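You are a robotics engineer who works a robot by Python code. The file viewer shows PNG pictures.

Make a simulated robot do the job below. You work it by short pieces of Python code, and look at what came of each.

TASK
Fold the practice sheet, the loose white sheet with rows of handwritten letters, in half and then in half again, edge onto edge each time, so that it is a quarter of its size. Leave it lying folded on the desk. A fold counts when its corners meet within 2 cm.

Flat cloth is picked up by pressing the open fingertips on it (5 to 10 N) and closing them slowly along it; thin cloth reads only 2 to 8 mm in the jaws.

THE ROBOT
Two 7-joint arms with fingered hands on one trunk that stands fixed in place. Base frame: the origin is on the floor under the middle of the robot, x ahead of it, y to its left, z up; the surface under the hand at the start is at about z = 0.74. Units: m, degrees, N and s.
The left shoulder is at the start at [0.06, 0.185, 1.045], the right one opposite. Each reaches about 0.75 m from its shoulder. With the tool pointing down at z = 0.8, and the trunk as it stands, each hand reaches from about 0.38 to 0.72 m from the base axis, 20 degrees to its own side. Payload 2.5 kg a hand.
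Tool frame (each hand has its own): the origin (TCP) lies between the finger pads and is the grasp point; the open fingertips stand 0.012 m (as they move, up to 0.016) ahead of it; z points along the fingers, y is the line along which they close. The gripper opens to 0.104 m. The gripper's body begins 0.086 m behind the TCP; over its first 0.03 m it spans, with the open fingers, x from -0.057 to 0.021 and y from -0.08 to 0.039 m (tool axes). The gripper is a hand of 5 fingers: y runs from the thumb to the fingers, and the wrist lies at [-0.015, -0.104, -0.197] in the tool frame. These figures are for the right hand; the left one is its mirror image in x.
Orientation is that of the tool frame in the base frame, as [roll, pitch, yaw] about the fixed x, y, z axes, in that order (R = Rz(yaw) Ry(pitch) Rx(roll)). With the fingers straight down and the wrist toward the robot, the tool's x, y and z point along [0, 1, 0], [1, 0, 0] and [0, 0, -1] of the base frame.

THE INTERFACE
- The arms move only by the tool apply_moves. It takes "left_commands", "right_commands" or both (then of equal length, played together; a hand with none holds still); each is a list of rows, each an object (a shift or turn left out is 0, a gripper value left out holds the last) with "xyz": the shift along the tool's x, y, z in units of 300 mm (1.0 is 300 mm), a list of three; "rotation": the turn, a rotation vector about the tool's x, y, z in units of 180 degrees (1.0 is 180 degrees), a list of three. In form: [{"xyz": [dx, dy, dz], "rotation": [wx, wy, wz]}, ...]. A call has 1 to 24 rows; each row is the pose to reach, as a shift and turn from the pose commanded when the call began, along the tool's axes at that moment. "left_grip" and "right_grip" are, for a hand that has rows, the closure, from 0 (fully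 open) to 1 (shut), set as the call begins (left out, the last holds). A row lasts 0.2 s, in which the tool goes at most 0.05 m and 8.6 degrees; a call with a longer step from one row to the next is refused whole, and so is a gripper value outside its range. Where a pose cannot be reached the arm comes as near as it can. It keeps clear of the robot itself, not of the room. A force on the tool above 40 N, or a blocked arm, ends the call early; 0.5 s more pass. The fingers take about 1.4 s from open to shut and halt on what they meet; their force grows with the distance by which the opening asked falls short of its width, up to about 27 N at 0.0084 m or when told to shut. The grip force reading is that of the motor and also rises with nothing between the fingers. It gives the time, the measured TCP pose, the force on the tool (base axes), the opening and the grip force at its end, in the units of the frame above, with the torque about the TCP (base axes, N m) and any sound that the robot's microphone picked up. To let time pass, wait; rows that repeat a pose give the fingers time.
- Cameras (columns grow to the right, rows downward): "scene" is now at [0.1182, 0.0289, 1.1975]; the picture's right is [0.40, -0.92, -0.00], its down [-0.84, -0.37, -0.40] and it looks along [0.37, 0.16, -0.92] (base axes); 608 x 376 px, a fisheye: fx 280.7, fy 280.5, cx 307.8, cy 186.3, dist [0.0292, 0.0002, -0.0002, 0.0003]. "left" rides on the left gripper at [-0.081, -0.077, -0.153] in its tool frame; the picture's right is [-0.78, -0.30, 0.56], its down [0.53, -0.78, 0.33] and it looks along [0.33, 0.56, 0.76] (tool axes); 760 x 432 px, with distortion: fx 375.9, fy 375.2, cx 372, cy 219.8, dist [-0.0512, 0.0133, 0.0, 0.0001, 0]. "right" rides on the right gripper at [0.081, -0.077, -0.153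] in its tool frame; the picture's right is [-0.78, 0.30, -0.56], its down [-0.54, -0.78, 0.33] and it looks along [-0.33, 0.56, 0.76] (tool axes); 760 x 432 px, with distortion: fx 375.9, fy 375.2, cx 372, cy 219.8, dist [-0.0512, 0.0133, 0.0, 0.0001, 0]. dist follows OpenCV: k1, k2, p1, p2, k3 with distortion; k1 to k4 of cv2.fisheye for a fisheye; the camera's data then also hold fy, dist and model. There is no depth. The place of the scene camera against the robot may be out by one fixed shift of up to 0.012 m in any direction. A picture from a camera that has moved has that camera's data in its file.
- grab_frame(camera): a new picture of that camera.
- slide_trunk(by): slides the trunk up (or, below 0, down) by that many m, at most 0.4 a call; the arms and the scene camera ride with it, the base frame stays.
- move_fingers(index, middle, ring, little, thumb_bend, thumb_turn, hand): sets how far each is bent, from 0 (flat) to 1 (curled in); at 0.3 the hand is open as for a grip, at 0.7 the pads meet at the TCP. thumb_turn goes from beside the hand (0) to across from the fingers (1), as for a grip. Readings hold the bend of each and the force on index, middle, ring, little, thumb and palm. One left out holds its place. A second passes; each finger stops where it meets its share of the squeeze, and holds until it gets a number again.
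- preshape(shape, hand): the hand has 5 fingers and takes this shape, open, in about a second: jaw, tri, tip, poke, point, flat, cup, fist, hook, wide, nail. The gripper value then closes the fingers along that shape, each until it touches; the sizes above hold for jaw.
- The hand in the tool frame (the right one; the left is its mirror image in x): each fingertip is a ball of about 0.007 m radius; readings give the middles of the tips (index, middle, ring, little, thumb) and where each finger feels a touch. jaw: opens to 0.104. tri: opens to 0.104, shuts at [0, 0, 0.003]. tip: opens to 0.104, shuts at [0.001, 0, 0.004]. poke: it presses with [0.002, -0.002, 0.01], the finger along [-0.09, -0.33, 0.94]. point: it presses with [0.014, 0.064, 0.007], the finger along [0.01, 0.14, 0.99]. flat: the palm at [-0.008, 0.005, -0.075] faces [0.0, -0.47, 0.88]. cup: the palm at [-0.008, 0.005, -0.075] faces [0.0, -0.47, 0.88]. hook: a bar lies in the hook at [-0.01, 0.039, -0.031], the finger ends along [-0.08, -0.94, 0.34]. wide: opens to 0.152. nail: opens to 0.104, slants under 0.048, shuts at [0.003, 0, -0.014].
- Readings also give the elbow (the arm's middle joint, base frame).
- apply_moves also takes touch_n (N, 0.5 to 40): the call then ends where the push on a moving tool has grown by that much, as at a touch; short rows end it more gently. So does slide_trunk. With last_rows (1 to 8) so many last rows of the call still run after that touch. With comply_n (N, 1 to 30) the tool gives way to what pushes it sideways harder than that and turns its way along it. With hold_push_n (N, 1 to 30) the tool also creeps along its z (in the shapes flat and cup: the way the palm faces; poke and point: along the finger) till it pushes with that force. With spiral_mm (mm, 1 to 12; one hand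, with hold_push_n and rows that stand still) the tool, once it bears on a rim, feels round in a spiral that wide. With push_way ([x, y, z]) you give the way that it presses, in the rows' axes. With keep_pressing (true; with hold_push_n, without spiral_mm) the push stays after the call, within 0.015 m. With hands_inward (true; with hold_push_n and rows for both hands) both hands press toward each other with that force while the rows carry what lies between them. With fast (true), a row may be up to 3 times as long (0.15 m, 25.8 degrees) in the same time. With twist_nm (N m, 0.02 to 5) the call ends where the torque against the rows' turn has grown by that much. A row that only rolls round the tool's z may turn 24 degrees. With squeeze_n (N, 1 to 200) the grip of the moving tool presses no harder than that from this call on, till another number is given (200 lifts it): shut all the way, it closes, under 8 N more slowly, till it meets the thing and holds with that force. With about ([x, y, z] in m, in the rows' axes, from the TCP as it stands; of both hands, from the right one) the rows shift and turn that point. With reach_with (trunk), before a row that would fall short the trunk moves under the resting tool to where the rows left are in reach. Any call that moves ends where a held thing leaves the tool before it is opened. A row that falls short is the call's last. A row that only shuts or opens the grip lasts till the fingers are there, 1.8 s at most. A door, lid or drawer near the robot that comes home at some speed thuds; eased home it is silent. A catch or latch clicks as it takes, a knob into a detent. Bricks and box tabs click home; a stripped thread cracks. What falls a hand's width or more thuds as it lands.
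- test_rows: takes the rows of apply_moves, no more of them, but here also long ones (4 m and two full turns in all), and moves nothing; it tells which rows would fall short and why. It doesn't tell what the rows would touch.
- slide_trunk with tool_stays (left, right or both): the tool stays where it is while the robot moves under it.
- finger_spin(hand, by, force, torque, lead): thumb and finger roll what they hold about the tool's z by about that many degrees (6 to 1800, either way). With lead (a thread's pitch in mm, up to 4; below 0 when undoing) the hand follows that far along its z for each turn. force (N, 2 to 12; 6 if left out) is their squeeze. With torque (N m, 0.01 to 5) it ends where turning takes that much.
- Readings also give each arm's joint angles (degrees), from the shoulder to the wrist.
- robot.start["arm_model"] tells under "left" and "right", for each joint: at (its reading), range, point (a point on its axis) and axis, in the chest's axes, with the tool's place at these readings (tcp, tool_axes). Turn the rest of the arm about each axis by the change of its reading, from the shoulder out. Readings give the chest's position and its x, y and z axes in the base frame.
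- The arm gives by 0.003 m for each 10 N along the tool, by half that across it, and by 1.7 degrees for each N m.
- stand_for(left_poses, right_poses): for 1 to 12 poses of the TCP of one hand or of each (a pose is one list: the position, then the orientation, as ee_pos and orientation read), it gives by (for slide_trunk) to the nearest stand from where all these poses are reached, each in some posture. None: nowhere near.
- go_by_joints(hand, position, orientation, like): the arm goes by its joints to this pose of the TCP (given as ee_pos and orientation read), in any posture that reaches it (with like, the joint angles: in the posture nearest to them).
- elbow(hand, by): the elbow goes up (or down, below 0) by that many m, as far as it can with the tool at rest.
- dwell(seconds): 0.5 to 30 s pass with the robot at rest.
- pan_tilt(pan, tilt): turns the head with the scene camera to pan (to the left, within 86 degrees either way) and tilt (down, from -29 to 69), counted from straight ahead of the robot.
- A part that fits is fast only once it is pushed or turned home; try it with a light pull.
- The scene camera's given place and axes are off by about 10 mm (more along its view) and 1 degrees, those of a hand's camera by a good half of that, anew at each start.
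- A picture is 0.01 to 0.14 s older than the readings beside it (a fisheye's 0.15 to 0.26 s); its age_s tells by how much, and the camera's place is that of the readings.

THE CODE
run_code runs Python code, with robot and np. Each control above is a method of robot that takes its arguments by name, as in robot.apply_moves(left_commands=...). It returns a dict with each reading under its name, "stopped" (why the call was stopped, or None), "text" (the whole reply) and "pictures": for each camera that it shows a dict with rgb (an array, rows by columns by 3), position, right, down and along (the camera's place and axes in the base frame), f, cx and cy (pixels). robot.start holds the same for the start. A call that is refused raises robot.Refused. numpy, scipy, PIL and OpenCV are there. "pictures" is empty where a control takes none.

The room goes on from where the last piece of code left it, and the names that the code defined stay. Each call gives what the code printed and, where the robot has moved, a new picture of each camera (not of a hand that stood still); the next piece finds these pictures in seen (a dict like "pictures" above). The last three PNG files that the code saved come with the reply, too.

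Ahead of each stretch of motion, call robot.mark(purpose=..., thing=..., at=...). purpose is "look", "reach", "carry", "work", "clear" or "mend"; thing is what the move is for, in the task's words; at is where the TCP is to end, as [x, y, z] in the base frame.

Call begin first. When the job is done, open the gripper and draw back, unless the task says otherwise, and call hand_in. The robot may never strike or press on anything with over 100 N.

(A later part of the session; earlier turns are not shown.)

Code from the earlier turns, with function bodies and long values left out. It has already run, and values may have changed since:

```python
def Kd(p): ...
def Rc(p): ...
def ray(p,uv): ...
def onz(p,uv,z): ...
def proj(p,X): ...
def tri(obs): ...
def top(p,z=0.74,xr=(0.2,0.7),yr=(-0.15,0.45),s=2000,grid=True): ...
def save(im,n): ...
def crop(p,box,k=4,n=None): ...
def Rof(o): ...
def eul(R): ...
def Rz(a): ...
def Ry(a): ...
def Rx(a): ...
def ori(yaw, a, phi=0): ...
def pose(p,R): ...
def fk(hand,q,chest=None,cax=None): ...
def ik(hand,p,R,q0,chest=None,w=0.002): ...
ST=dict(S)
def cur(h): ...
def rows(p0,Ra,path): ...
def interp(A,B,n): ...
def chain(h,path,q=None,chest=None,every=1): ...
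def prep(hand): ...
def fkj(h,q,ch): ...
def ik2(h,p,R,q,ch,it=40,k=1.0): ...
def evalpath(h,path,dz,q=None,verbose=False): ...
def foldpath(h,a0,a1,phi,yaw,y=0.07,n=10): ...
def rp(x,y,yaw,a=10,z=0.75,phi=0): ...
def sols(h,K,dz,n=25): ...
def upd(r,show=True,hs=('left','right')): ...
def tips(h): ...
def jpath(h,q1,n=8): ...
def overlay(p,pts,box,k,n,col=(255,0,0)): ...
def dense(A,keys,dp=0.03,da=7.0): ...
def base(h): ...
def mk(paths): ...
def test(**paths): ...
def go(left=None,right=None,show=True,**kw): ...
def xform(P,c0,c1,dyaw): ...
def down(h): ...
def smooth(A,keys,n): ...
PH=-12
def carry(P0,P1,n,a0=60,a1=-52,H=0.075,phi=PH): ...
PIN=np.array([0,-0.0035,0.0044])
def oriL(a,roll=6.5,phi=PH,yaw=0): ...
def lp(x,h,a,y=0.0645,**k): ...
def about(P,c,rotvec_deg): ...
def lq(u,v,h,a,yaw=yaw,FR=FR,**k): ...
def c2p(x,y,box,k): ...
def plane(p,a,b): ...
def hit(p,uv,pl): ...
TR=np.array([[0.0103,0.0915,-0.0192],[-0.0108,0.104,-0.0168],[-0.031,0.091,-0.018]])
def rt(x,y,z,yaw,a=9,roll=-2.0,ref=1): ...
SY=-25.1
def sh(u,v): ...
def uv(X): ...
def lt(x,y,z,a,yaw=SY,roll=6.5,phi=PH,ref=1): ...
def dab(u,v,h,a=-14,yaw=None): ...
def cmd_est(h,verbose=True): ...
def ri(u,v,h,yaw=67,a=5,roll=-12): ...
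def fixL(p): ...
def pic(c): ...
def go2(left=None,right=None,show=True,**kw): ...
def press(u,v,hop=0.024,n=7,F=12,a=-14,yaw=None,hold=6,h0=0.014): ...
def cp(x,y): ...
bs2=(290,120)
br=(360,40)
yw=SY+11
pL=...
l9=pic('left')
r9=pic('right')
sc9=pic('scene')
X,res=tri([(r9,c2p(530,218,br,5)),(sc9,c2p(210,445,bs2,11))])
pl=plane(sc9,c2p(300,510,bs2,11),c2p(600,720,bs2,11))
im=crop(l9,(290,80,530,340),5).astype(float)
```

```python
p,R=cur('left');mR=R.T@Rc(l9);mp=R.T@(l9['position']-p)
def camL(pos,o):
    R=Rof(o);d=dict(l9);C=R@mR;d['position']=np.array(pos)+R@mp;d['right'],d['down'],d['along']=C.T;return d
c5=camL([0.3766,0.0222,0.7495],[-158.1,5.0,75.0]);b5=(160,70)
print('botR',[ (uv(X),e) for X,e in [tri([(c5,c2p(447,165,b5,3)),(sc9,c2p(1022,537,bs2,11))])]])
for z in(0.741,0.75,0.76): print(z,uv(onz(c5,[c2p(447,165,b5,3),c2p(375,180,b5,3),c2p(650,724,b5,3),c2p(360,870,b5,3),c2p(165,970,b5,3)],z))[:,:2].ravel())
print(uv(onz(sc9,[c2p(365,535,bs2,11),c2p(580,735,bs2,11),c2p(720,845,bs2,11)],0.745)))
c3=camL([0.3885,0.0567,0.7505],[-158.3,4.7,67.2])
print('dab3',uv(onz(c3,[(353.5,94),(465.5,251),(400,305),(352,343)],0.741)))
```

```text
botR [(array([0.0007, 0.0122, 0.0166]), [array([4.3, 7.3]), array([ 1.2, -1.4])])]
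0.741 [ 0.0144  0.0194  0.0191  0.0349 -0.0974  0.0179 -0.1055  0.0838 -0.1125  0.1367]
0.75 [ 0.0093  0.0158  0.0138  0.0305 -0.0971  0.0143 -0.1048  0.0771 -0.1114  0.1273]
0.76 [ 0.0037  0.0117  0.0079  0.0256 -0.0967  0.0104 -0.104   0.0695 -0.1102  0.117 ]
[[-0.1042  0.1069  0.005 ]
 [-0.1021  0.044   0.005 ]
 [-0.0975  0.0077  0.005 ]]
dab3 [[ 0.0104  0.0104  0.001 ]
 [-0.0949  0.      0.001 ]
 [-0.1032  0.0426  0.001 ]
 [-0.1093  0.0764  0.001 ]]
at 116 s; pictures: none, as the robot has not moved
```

```python
HIST={'free2':(l9,r9,sc9)}
TL=np.array([[-0.0057,0.0135,0.0045],[0.011,0.014,0.004],[0.027,0.015,0.0],[0.043,0.017,-0.012],[0,-0.0145,0.003]])
def lf(x,y,h,a,yaw,phi=-7,roll=0): return lt(x,y,0.74+h,a,yaw=yaw,roll=roll,phi=phi)
YW=-17
pL=smooth(base('left'),[lf(*sh(-0.078,0.058),0.052,-12,YW),lf(*sh(-0.066,0.046),0.036,-10,YW)],7)
K=lf(*sh(-0.066,0.046),0.008,-10,YW);print(uv(K[0]+TL@K[1].T))
drag=interp(K,lf(0.294,0.045,0.008,-5,0),8)+[lf(0.294-0.007*np.radians(a+5),0.045,0.008,a,0) for a in(10,25,45)]
test(left=pL+[K]+drag)
robot.mark(purpose='mend',thing='curled strip beside the first crease',at=[float(v) for v in K[0]])
r=go2(left=pL,left_grip=0.87);print(ST['left_fingertips'],uv(tips('left')))
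```

```text
[[-0.0639  0.0295  0.0096]
 [-0.066   0.046   0.008 ]
 [-0.067   0.0624  0.0098]
 [-0.0658  0.0801  0.0193]
 [-0.0919  0.0314  0.0152]]
every row is in reach
left fingertips at the last pose, as now bent (base frame): [[0.273, 0.03, 0.739], [0.28, 0.046, 0.741], [0.279, 0.063, 0.742], [0.274, 0.079, 0.751], [0.278, 0.037, 0.75]]
stopped: None t 117.5 chest [0.0033, -0.0013, 1.1687]
left [0.3968, 0.0388, 0.7841] [-169.3, 6.9, 74.2] F [-0.5, -0.2, 0.0] w 0.0067 g 0.1 ff [0.1, 0.0, 0.0, 0.0, 0.0, 0.0] q [21.4, 22.1, -42.6, 107.7, 23.3, -81.3, 33.3]
[[-0.0068, -0.0015, -0.001], [0.0119, 0.0075, 0.0013], [0.0282, 0.0147, 0.0001], [0.0432, 0.0156, -0.0119], [0.002, 0.0085, -0.0046]] [[-0.0778  0.0275  0.0462]
 [-0.0725  0.0467  0.04  ]
 [-0.0679  0.0638  0.0379]
 [-0.0674  0.0804  0.0476]
 [-0.0689  0.038   0.0468]]
at 118 s; pictures: scene, left
```

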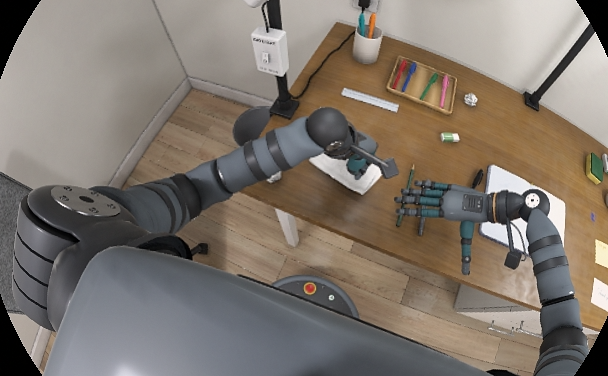

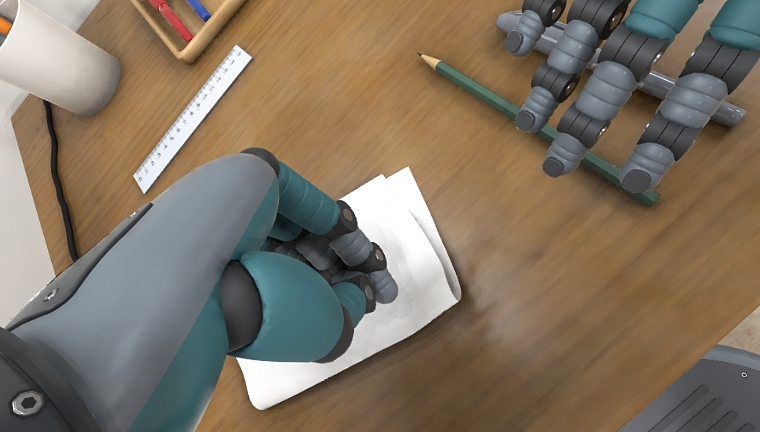

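```python
r=go(left=[base('left')],left_grip=0.55);print(ST['left_fingertips'])
if ST['left_fingertips'][4][1]<-0.02:
    r=go(left=[base('left')],left_grip=0.87);print(ST['left_fingertips'],uv(tips('left')))
```

```text
stopped: None t 120.7 chest [0.0033, -0.0012, 1.1687]
left [0.3971, 0.0389, 0.7844] [-169.4, 6.9, 74.2] F [-0.2, 1.0, 0.9] w 0.0457 g 0.0 ff [0.0, 0.1, 0.1, 0.0, 0.1, 0.0] q [21.4, 22.1, -42.5, 107.8, 23.3, -81.2, 33.3]
[[-0.0067, 0.0303, 0.004], [0.011, 0.0311, 0.0043], [0.028, 0.0313, -0.0005], [0.0432, 0.0313, -0.0114], [0.0013, -0.0301, 0.0028]]
stopped: None t 122.2 chest [0.0033, -0.0012, 1.1687]
left [0.3971, 0.0389, 0.7844] [-169.4, 6.9, 74.2] F [0.1, -0.6, -0.4] w 0.0129 g 0.1 ff [0.0, 0.1, 0.1, 0.0, 0.0, 0.1] q [21.4, 22.1, -42.5, 107.8, 23.3, -81.2, 33.3]
[[-0.0059, 0.013, 0.0037], [0.0111, 0.0126, 0.0043], [0.0281, 0.0142, -0.0007], [0.0437, 0.0157, -0.0121], [0.0003, -0.0126, 0.0016]] [[-0.0644  0.0299  0.0391]
 [-0.0676  0.0464  0.0366]
 [-0.068   0.064   0.0391]
 [-0.0672  0.0811  0.0481]
 [-0.09    0.0327  0.0451]]
at 122 s; pictures: scene, left
```

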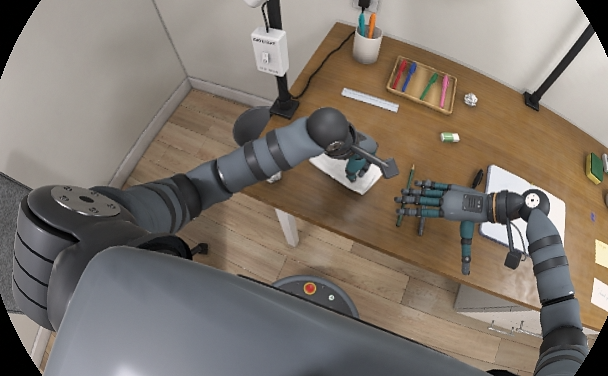

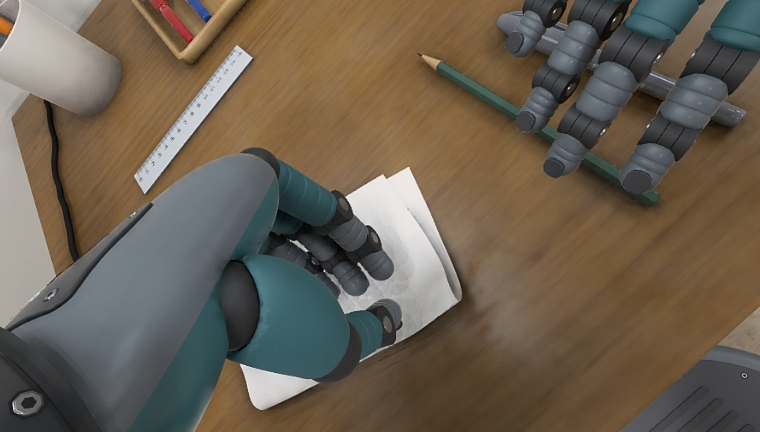

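```python
TL=np.array(ST['left_fingertips'])
K=lf(*sh(-0.066,0.045),0.011,-3,YW)
go2(left=interp(base('left'),K,5),show=False)
r=go(left=[K]*4,hold_push_n=7,push_way=down('left'));print(uv(tips('left')))
cmd_est('left');A=base('left');c=tips('left')[1]
B=xform(A,c[:2],(0.294,0.047),17)
robot.mark(purpose='mend',thing='curled strip beside the first crease',at=[float(v) for v in B[0]])
r=go(left=interp(A,B,14)+[B],hold_push_n=6,push_way=down('left'));print(tips('left'))
cmd_est('left')
l9=pic('left');r9=pic('right');sc9=pic('scene')
crop(l9,(200,70,560,432),3,'c1.png');save(r9['rgb'],'c3.png');save(top(sc9,0.742,(0.2,0.46),(-0.06,0.2),4000),'t2.png')
```

```text
stopped: None t 125.0 chest [0.0028, -0.0011, 1.1681]
left [0.3984, 0.0367, 0.753] [-176.9, 7.1, 73.1] F [0.6, 0.1, 6.6] w 0.0118 g 0.0 ff [0.0, 0.0, 0.0, 0.0, 0.1, 0.0] q [14.4, 24.0, -43.6, 106.7, 15.4, -66.9, 33.8]
[[-0.062   0.0284  0.0093]
 [-0.0644  0.045   0.0086]
 [-0.0656  0.0627  0.0092]
 [-0.0655  0.0796  0.0187]
 [-0.0908  0.0306  0.0106]]
cmd offset left [-0.0018  0.0005 -0.0044]
stopped: None t 128.4 chest [0.0015, -0.0018, 1.1689]
left [0.2818, 0.0358, 0.7536] [-177.3, 6.9, 90.1] F [1.5, 0.5, 6.5] w 0.0117 g 0.0 ff [0.0, 0.1, 0.0, 0.1, 0.0, 0.0] q [-10.2, 22.4, -47.2, 126.5, -16.1, -76.6, 54.8]
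[[0.2943 0.0294 0.7499]
 [0.2941 0.0457 0.7471]
 [0.2956 0.0639 0.75  ]
 [0.298  0.0806 0.7596]
 [0.2662 0.0357 0.7511]]
cmd offset left [-0.0023  0.0007 -0.0037]
at 128 s; pictures: scene, left, c1.png, c3.png, t2.png
```

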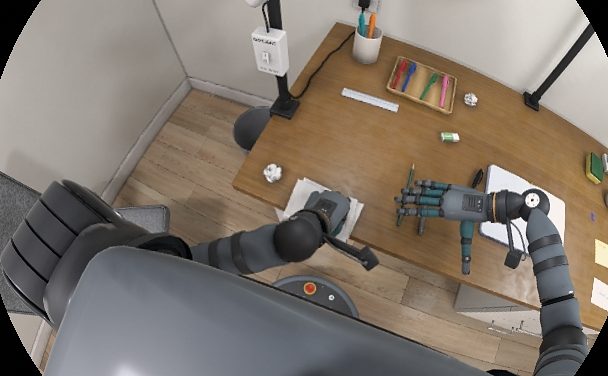

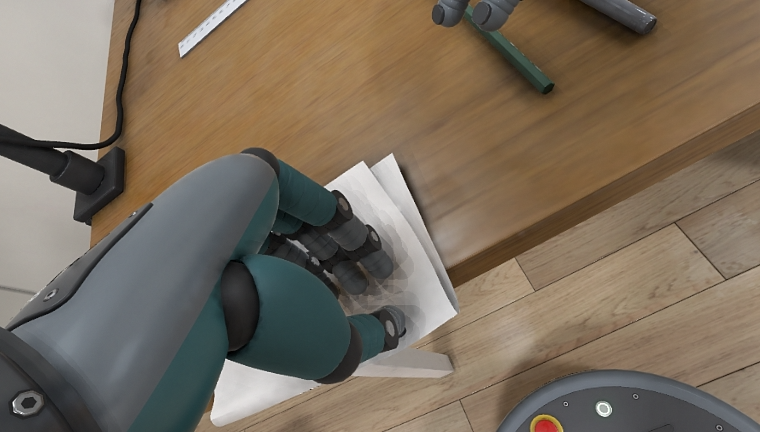

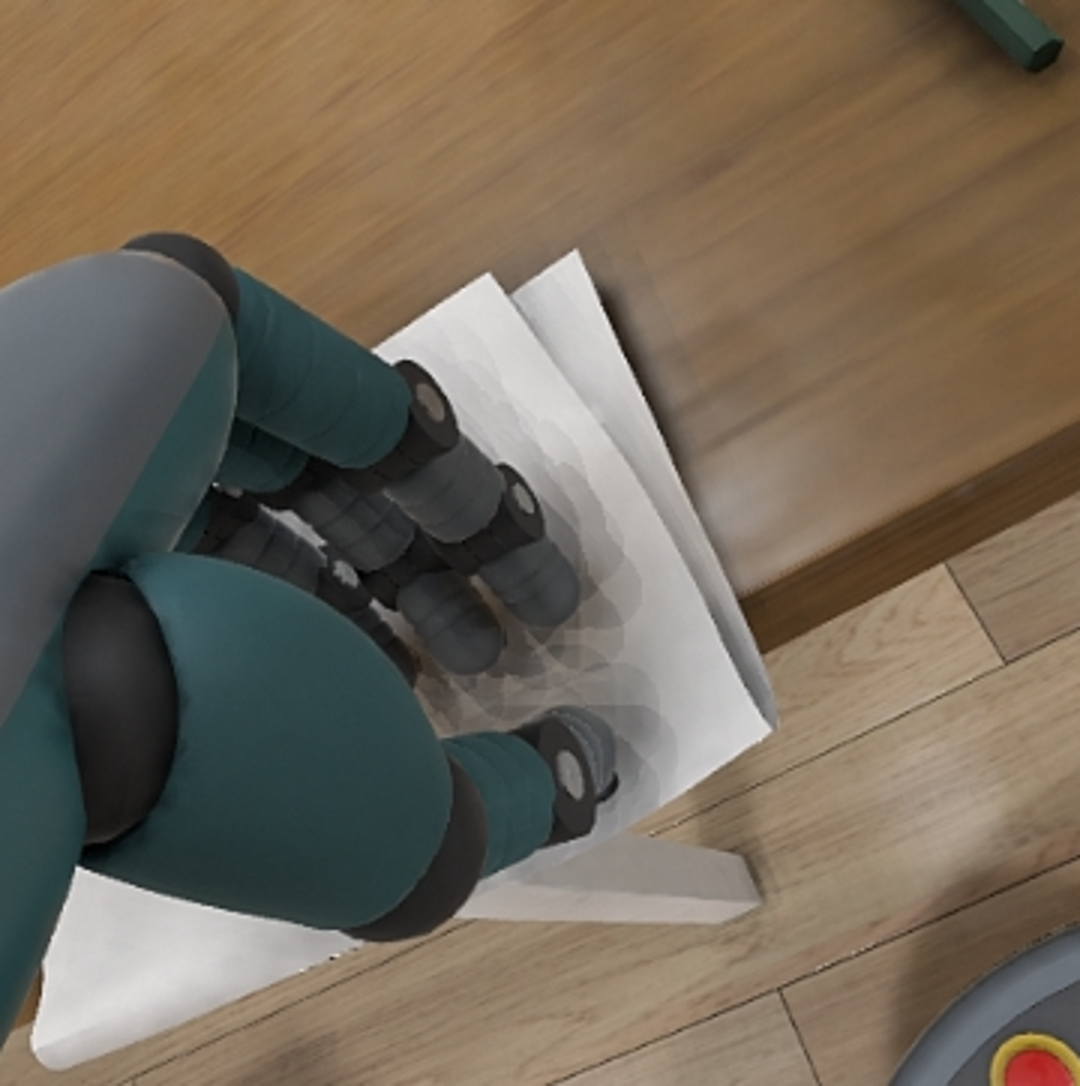

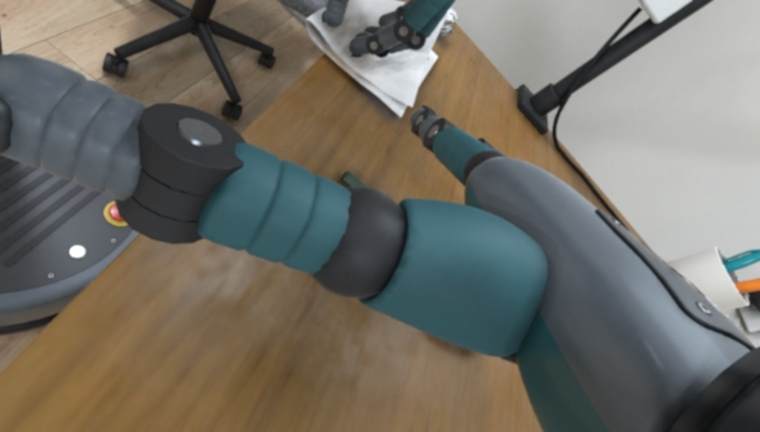

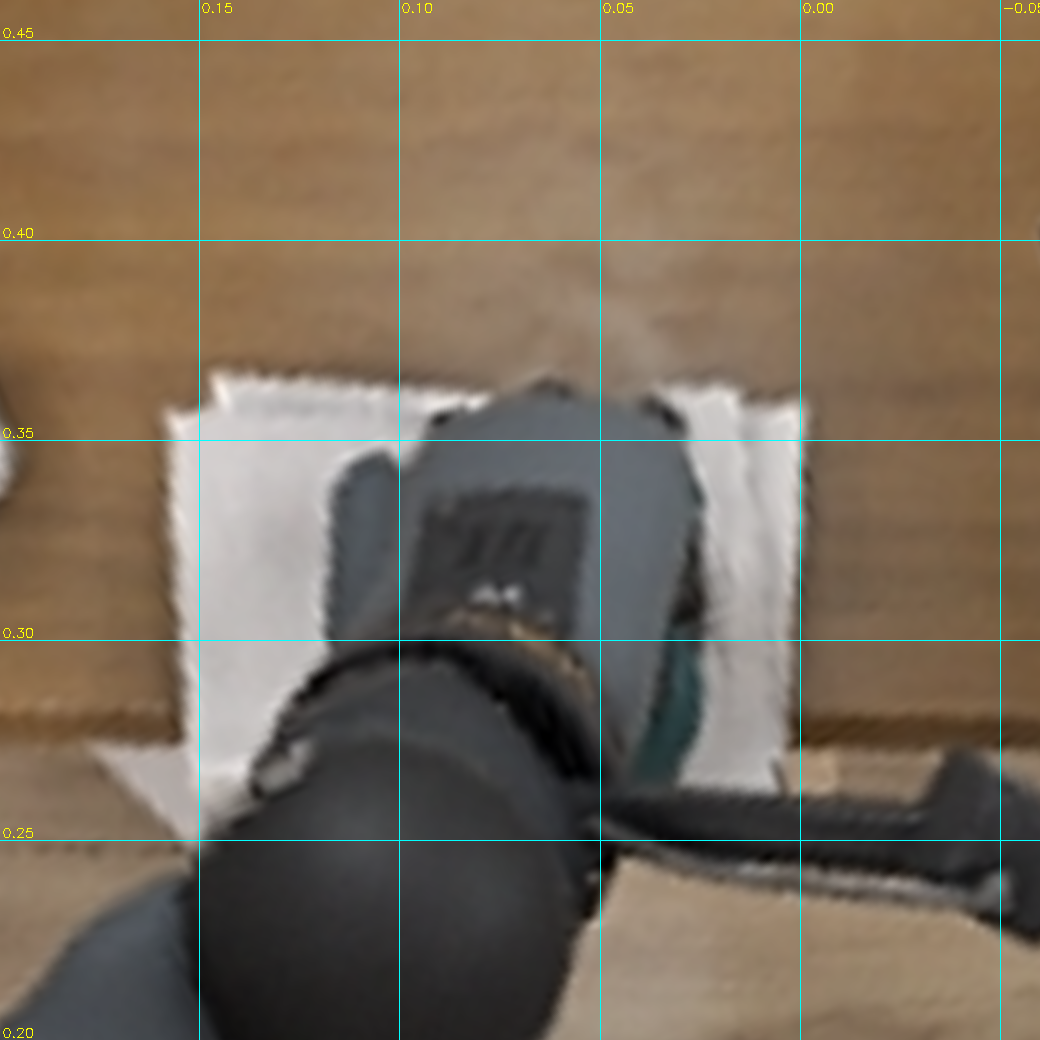

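```python
from PIL import Image
ps=pic('scene'); pl=pic('left'); pr=pic('right')
Image.fromarray(ps['rgb']).resize((1216,752),Image.LANCZOS).save('s.png')
Image.fromarray(pl['rgb']).resize((1520,864),Image.LANCZOS).save('l.png')
Image.fromarray(pr['rgb']).resize((1520,864),Image.LANCZOS).save('r.png')
```

```text
at 128 s; pictures: s.png, l.png, r.png
```

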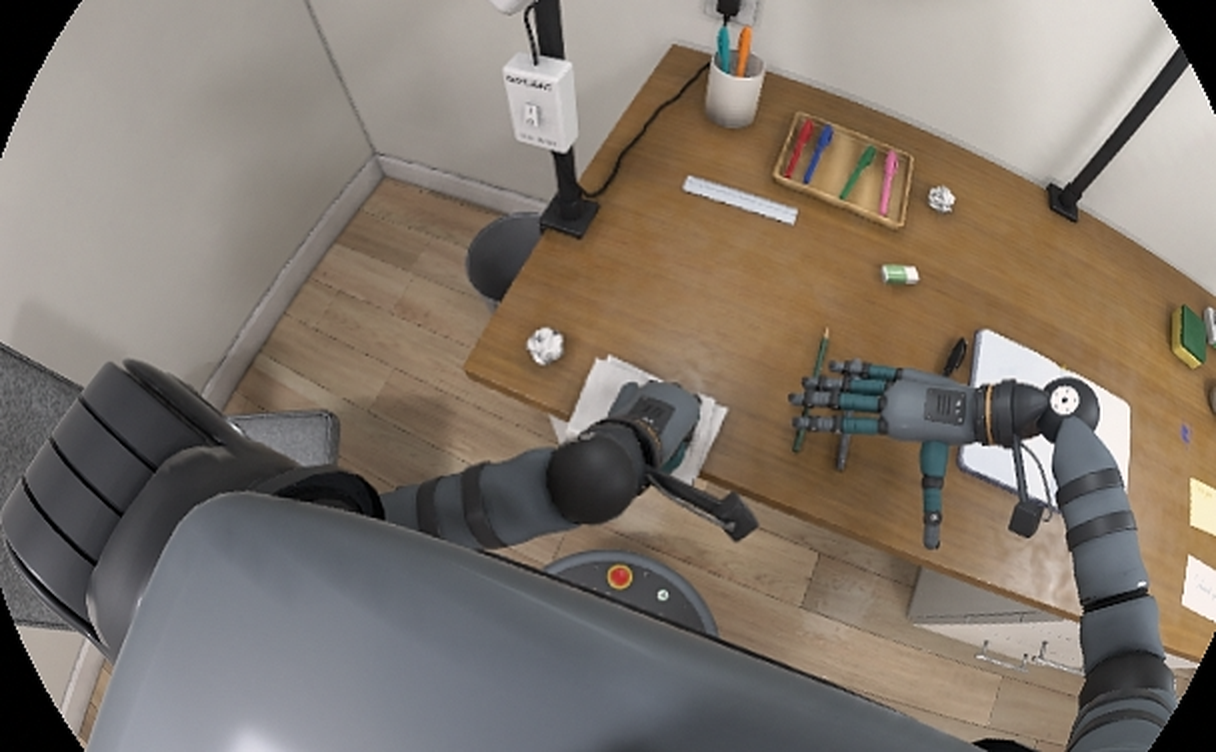

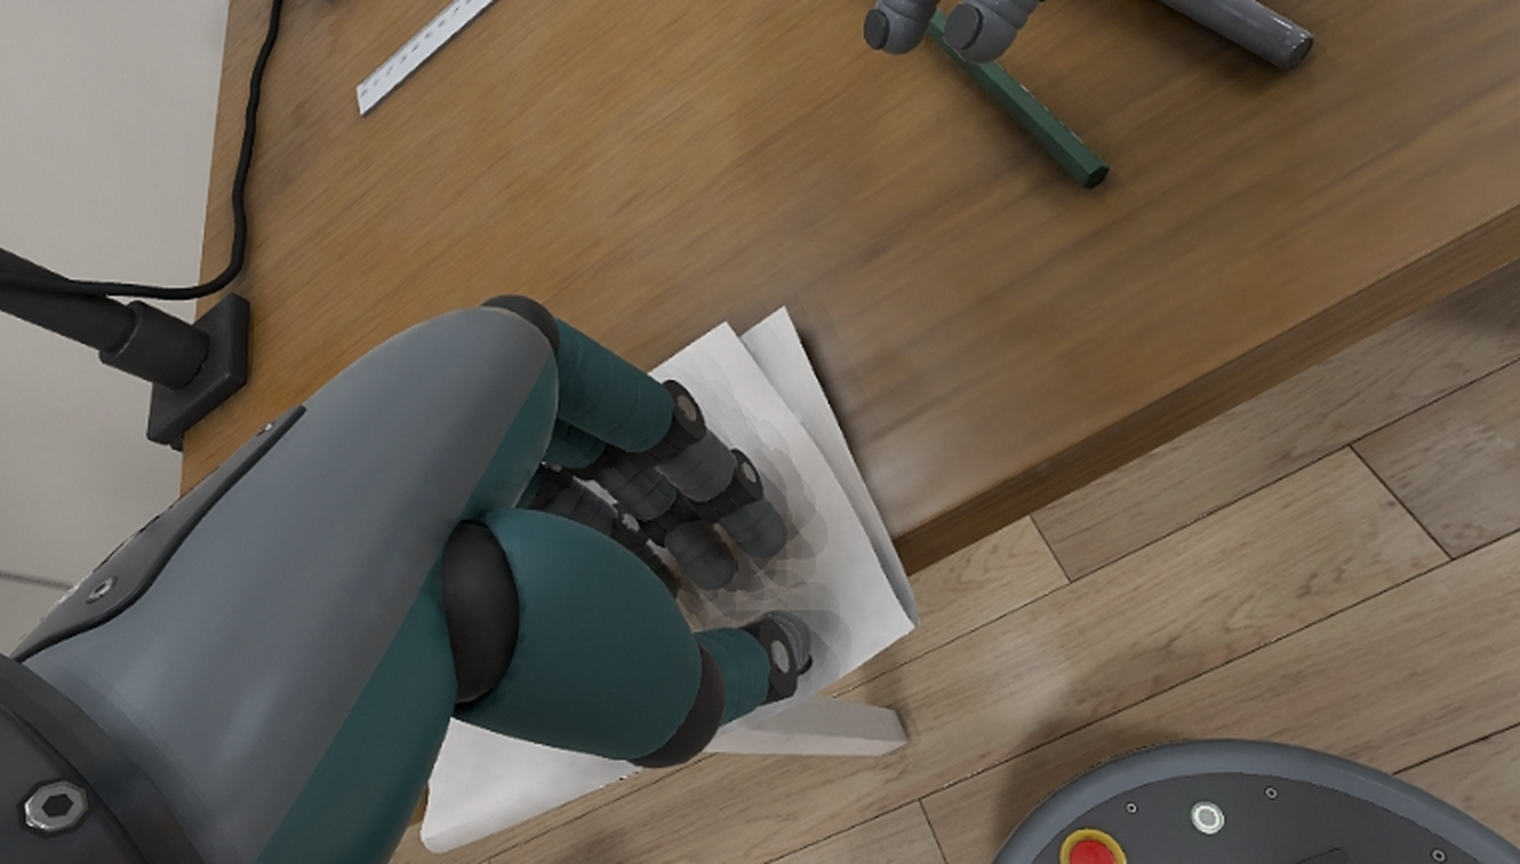

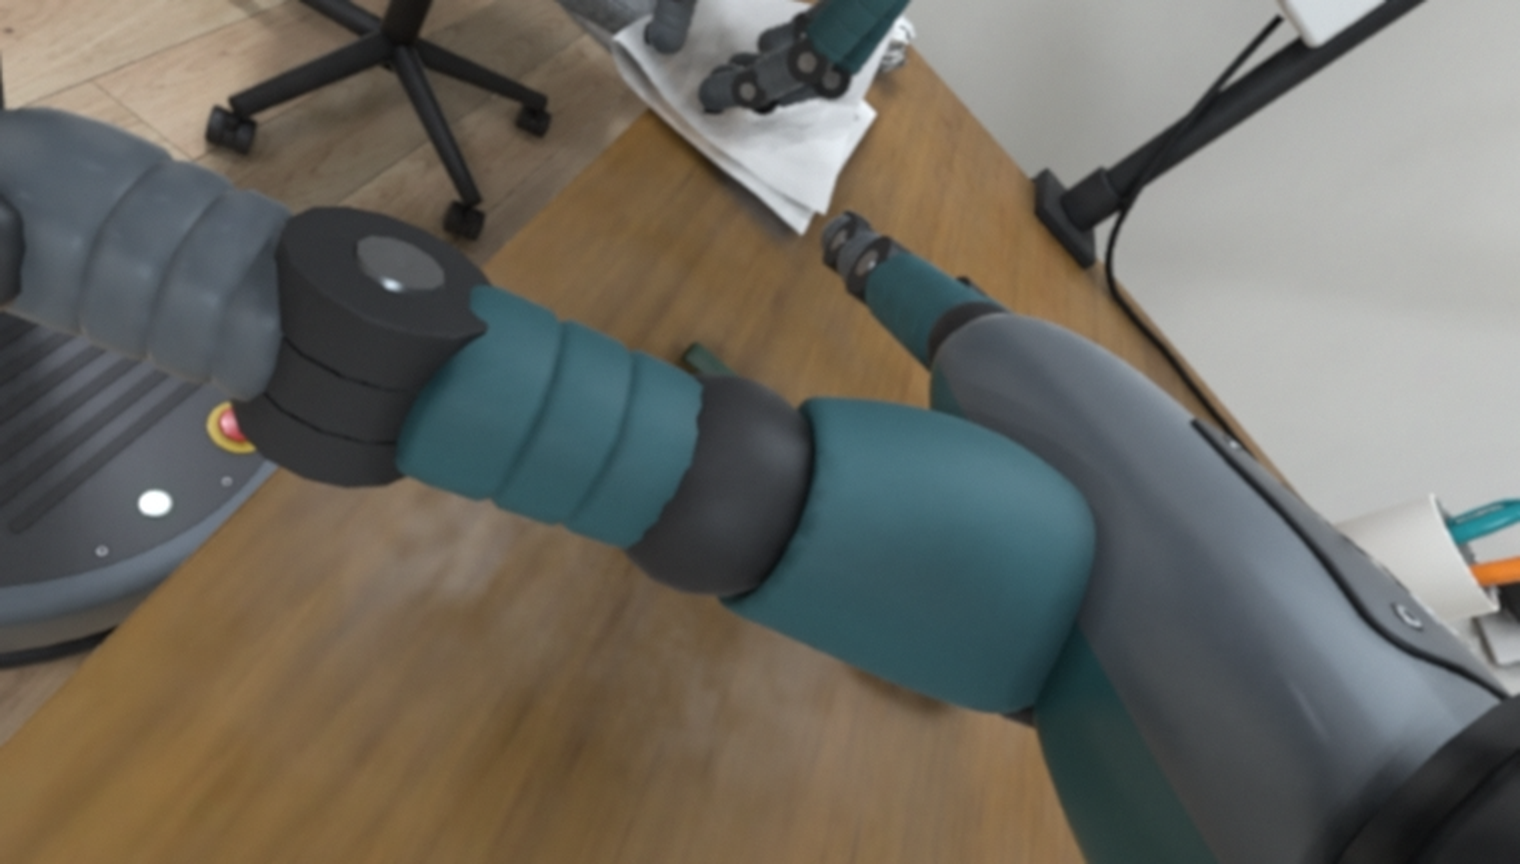

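```python
print(TL,TR,PIN,PH)
print(tips('left'));print(base('left')[0],cur('left')[0],ST['left_wrist_force'])
crop(pr,(290,0,470,130),7,'r.png')
crop(pl,(190,130,480,432),4,'l.png')
crop(ps,(260,160,380,260),9,'s.png')
for a in [-3,10,20,25,35,45]:
    P=lf(0.294-0.007*np.radians(a+5),0.046,0.004,a,0);print(a,np.round(P[0]+TL@P[1].T,4).tolist())
```

```text
[[-0.0059  0.013   0.0037]
 [ 0.0111  0.0126  0.0043]
 [ 0.0281  0.0142 -0.0007]
 [ 0.0437  0.0157 -0.0121]
 [ 0.0003 -0.0126  0.0016]] [[ 0.0103  0.0915 -0.0192]
 [-0.0108  0.104  -0.0168]
 [-0.031   0.091  -0.018 ]] [ 0.     -0.0035  0.0044] -12
[[0.2943 0.0294 0.7499]
 [0.2941 0.0457 0.7471]
 [0.2956 0.0639 0.75  ]
 [0.298  0.0806 0.7596]
 [0.2662 0.0357 0.7511]]
[0.2795 0.0365 0.7499] [0.2818 0.0358 0.7536] [1.5, 0.5, 6.5]
-3 [[0.2943, 0.0292, 0.7466], [0.2938, 0.046, 0.744], [0.2955, 0.0635, 0.7468], [0.2975, 0.0804, 0.7561], [0.2688, 0.0356, 0.7493]]
10 [[0.2921, 0.0292, 0.7467], [0.2922, 0.046, 0.744], [0.2932, 0.0635, 0.7471], [0.2931, 0.0804, 0.7567], [0.2667, 0.0356, 0.7436]]
20 [[0.2904, 0.0292, 0.7466], [0.2909, 0.046, 0.744], [0.2915, 0.0635, 0.7473], [0.2897, 0.0804, 0.7566], [0.2659, 0.0356, 0.7391]]
25 [[0.2896, 0.0292, 0.7466], [0.2903, 0.046, 0.744], [0.2906, 0.0635, 0.7473], [0.2879, 0.0804, 0.7565], [0.2658, 0.0356, 0.737]]
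35 [[0.2879, 0.0292, 0.7464], [0.2891, 0.046, 0.744], [0.2888, 0.0635, 0.7473], [0.2846, 0.0804, 0.7559], [0.2662, 0.0356, 0.7328]]
45 [[0.2863, 0.0292, 0.7462], [0.2879, 0.046, 0.744], [0.287, 0.0635, 0.7472], [0.2814, 0.0804, 0.7549], [0.2672, 0.0356, 0.729]]
at 128 s; pictures: r.png, l.png, s.png
```

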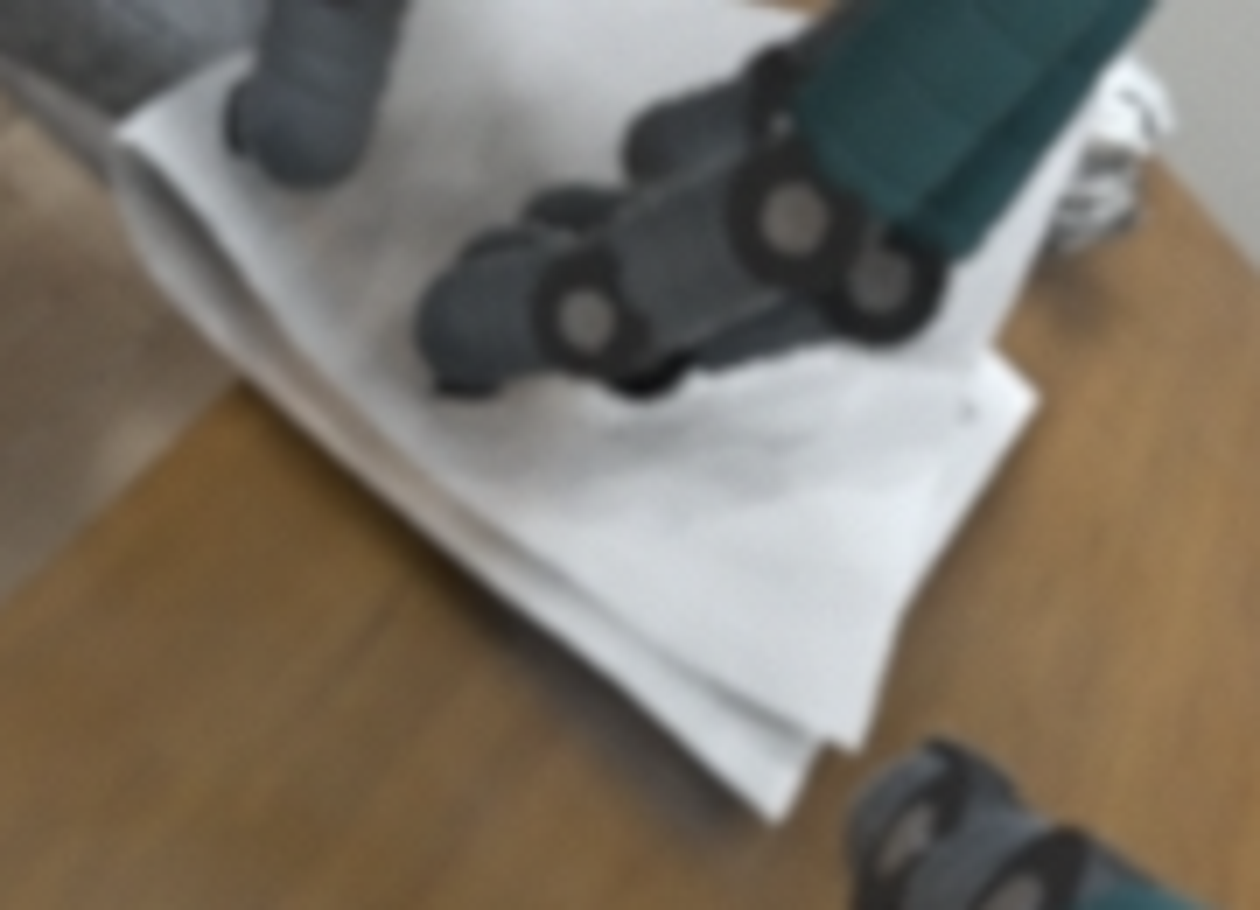

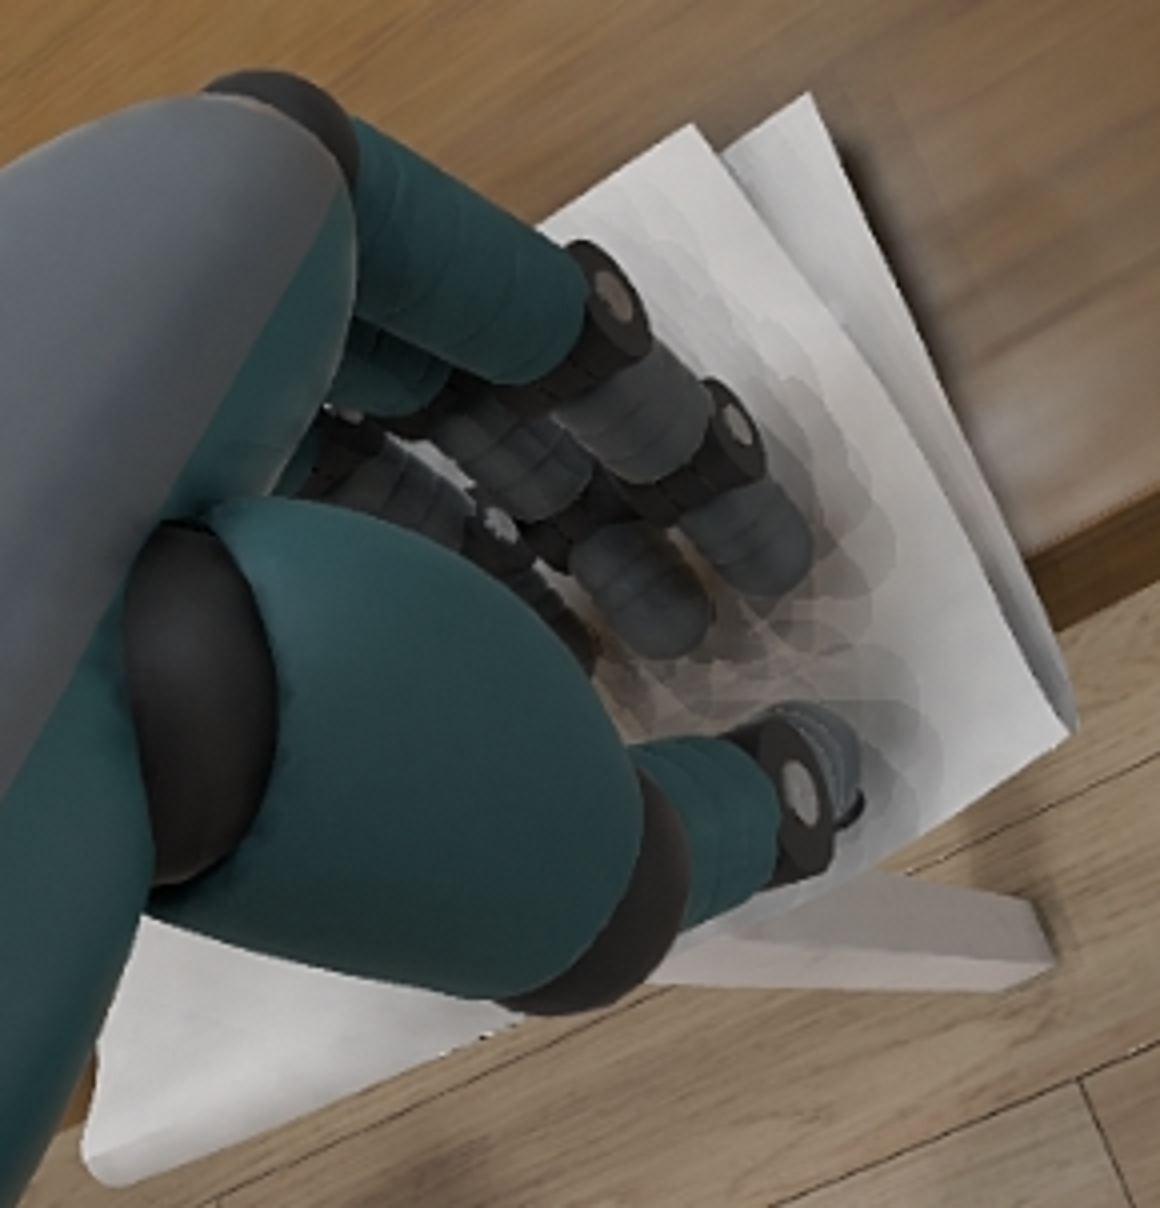

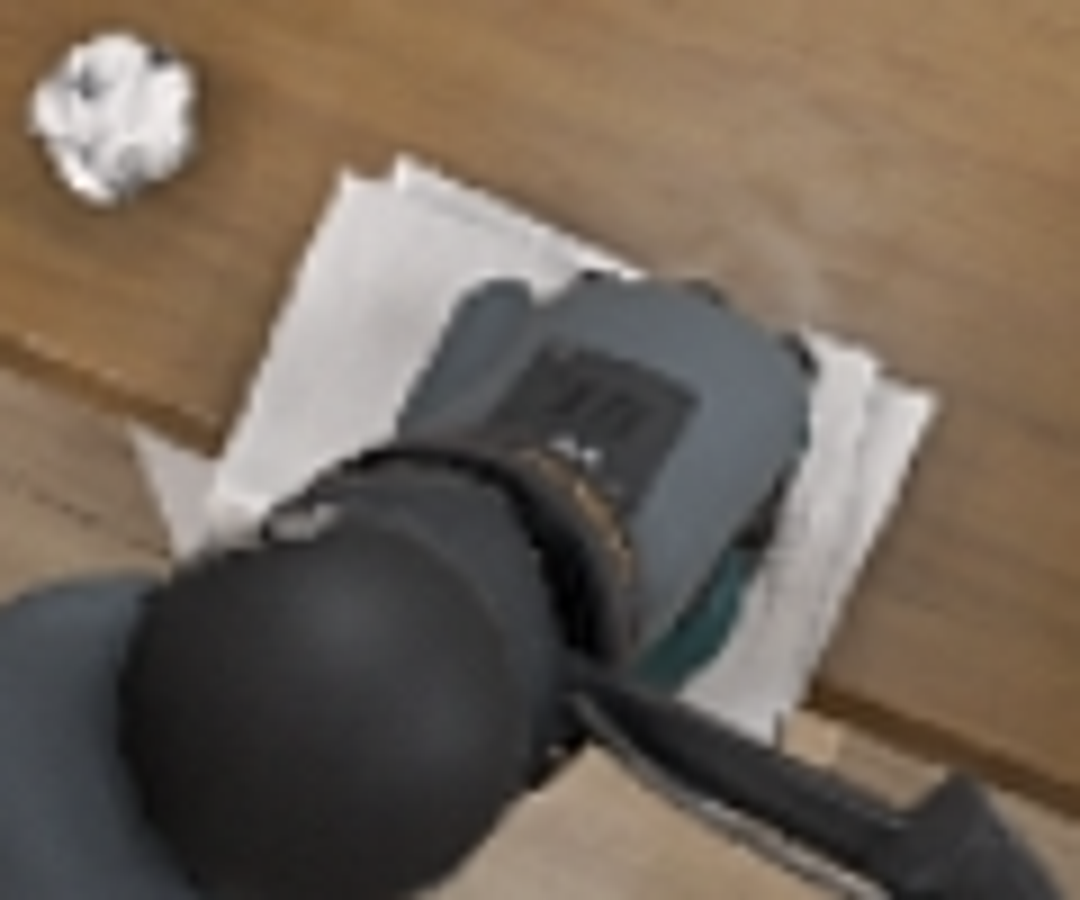

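```python
def tl(a,y=0.046,h=0.0035,x0=0.2938): return lf(x0-0.007*np.radians(a+3),y,h,a,0)
robot.mark(purpose='mend',thing='practice sheet: straighten the curled strip beside the first crease',at=[float(v) for v in tl(28)[0]])
r=go2(left=[tl(a) for a in [1,6,12,18,23,26.5,28]])
print(tips('left'))
pl=pic('left');pr=pic('right');ps=pic('scene')
crop(pr,(290,0,470,130),7,'r.png')
crop(pl,(190,130,520,432),4,'l.png')
crop(ps,(260,160,380,260),9,'s.png');
```

```text
stopped: None t 130.3 chest [0.0016, -0.0004, 1.1688]
left [0.2755, 0.0334, 0.7462] [152.3, 6.5, 86.8] F [-1.8, 0.8, 5.9] w 0.014 g 0.0 ff [0.1, 1.5, 0.0, 0.0, 0.1, 0.0] q [-26.3, 24.5, -51.8, 113.8, -73.2, -49.8, 90.0]
[[0.2895 0.0269 0.7503]
 [0.2927 0.0441 0.7494]
 [0.2891 0.0616 0.7497]
 [0.2863 0.0783 0.7591]
 [0.2632 0.0331 0.7362]]
at 130 s; pictures: scene, left, r.png, l.png, s.png
```

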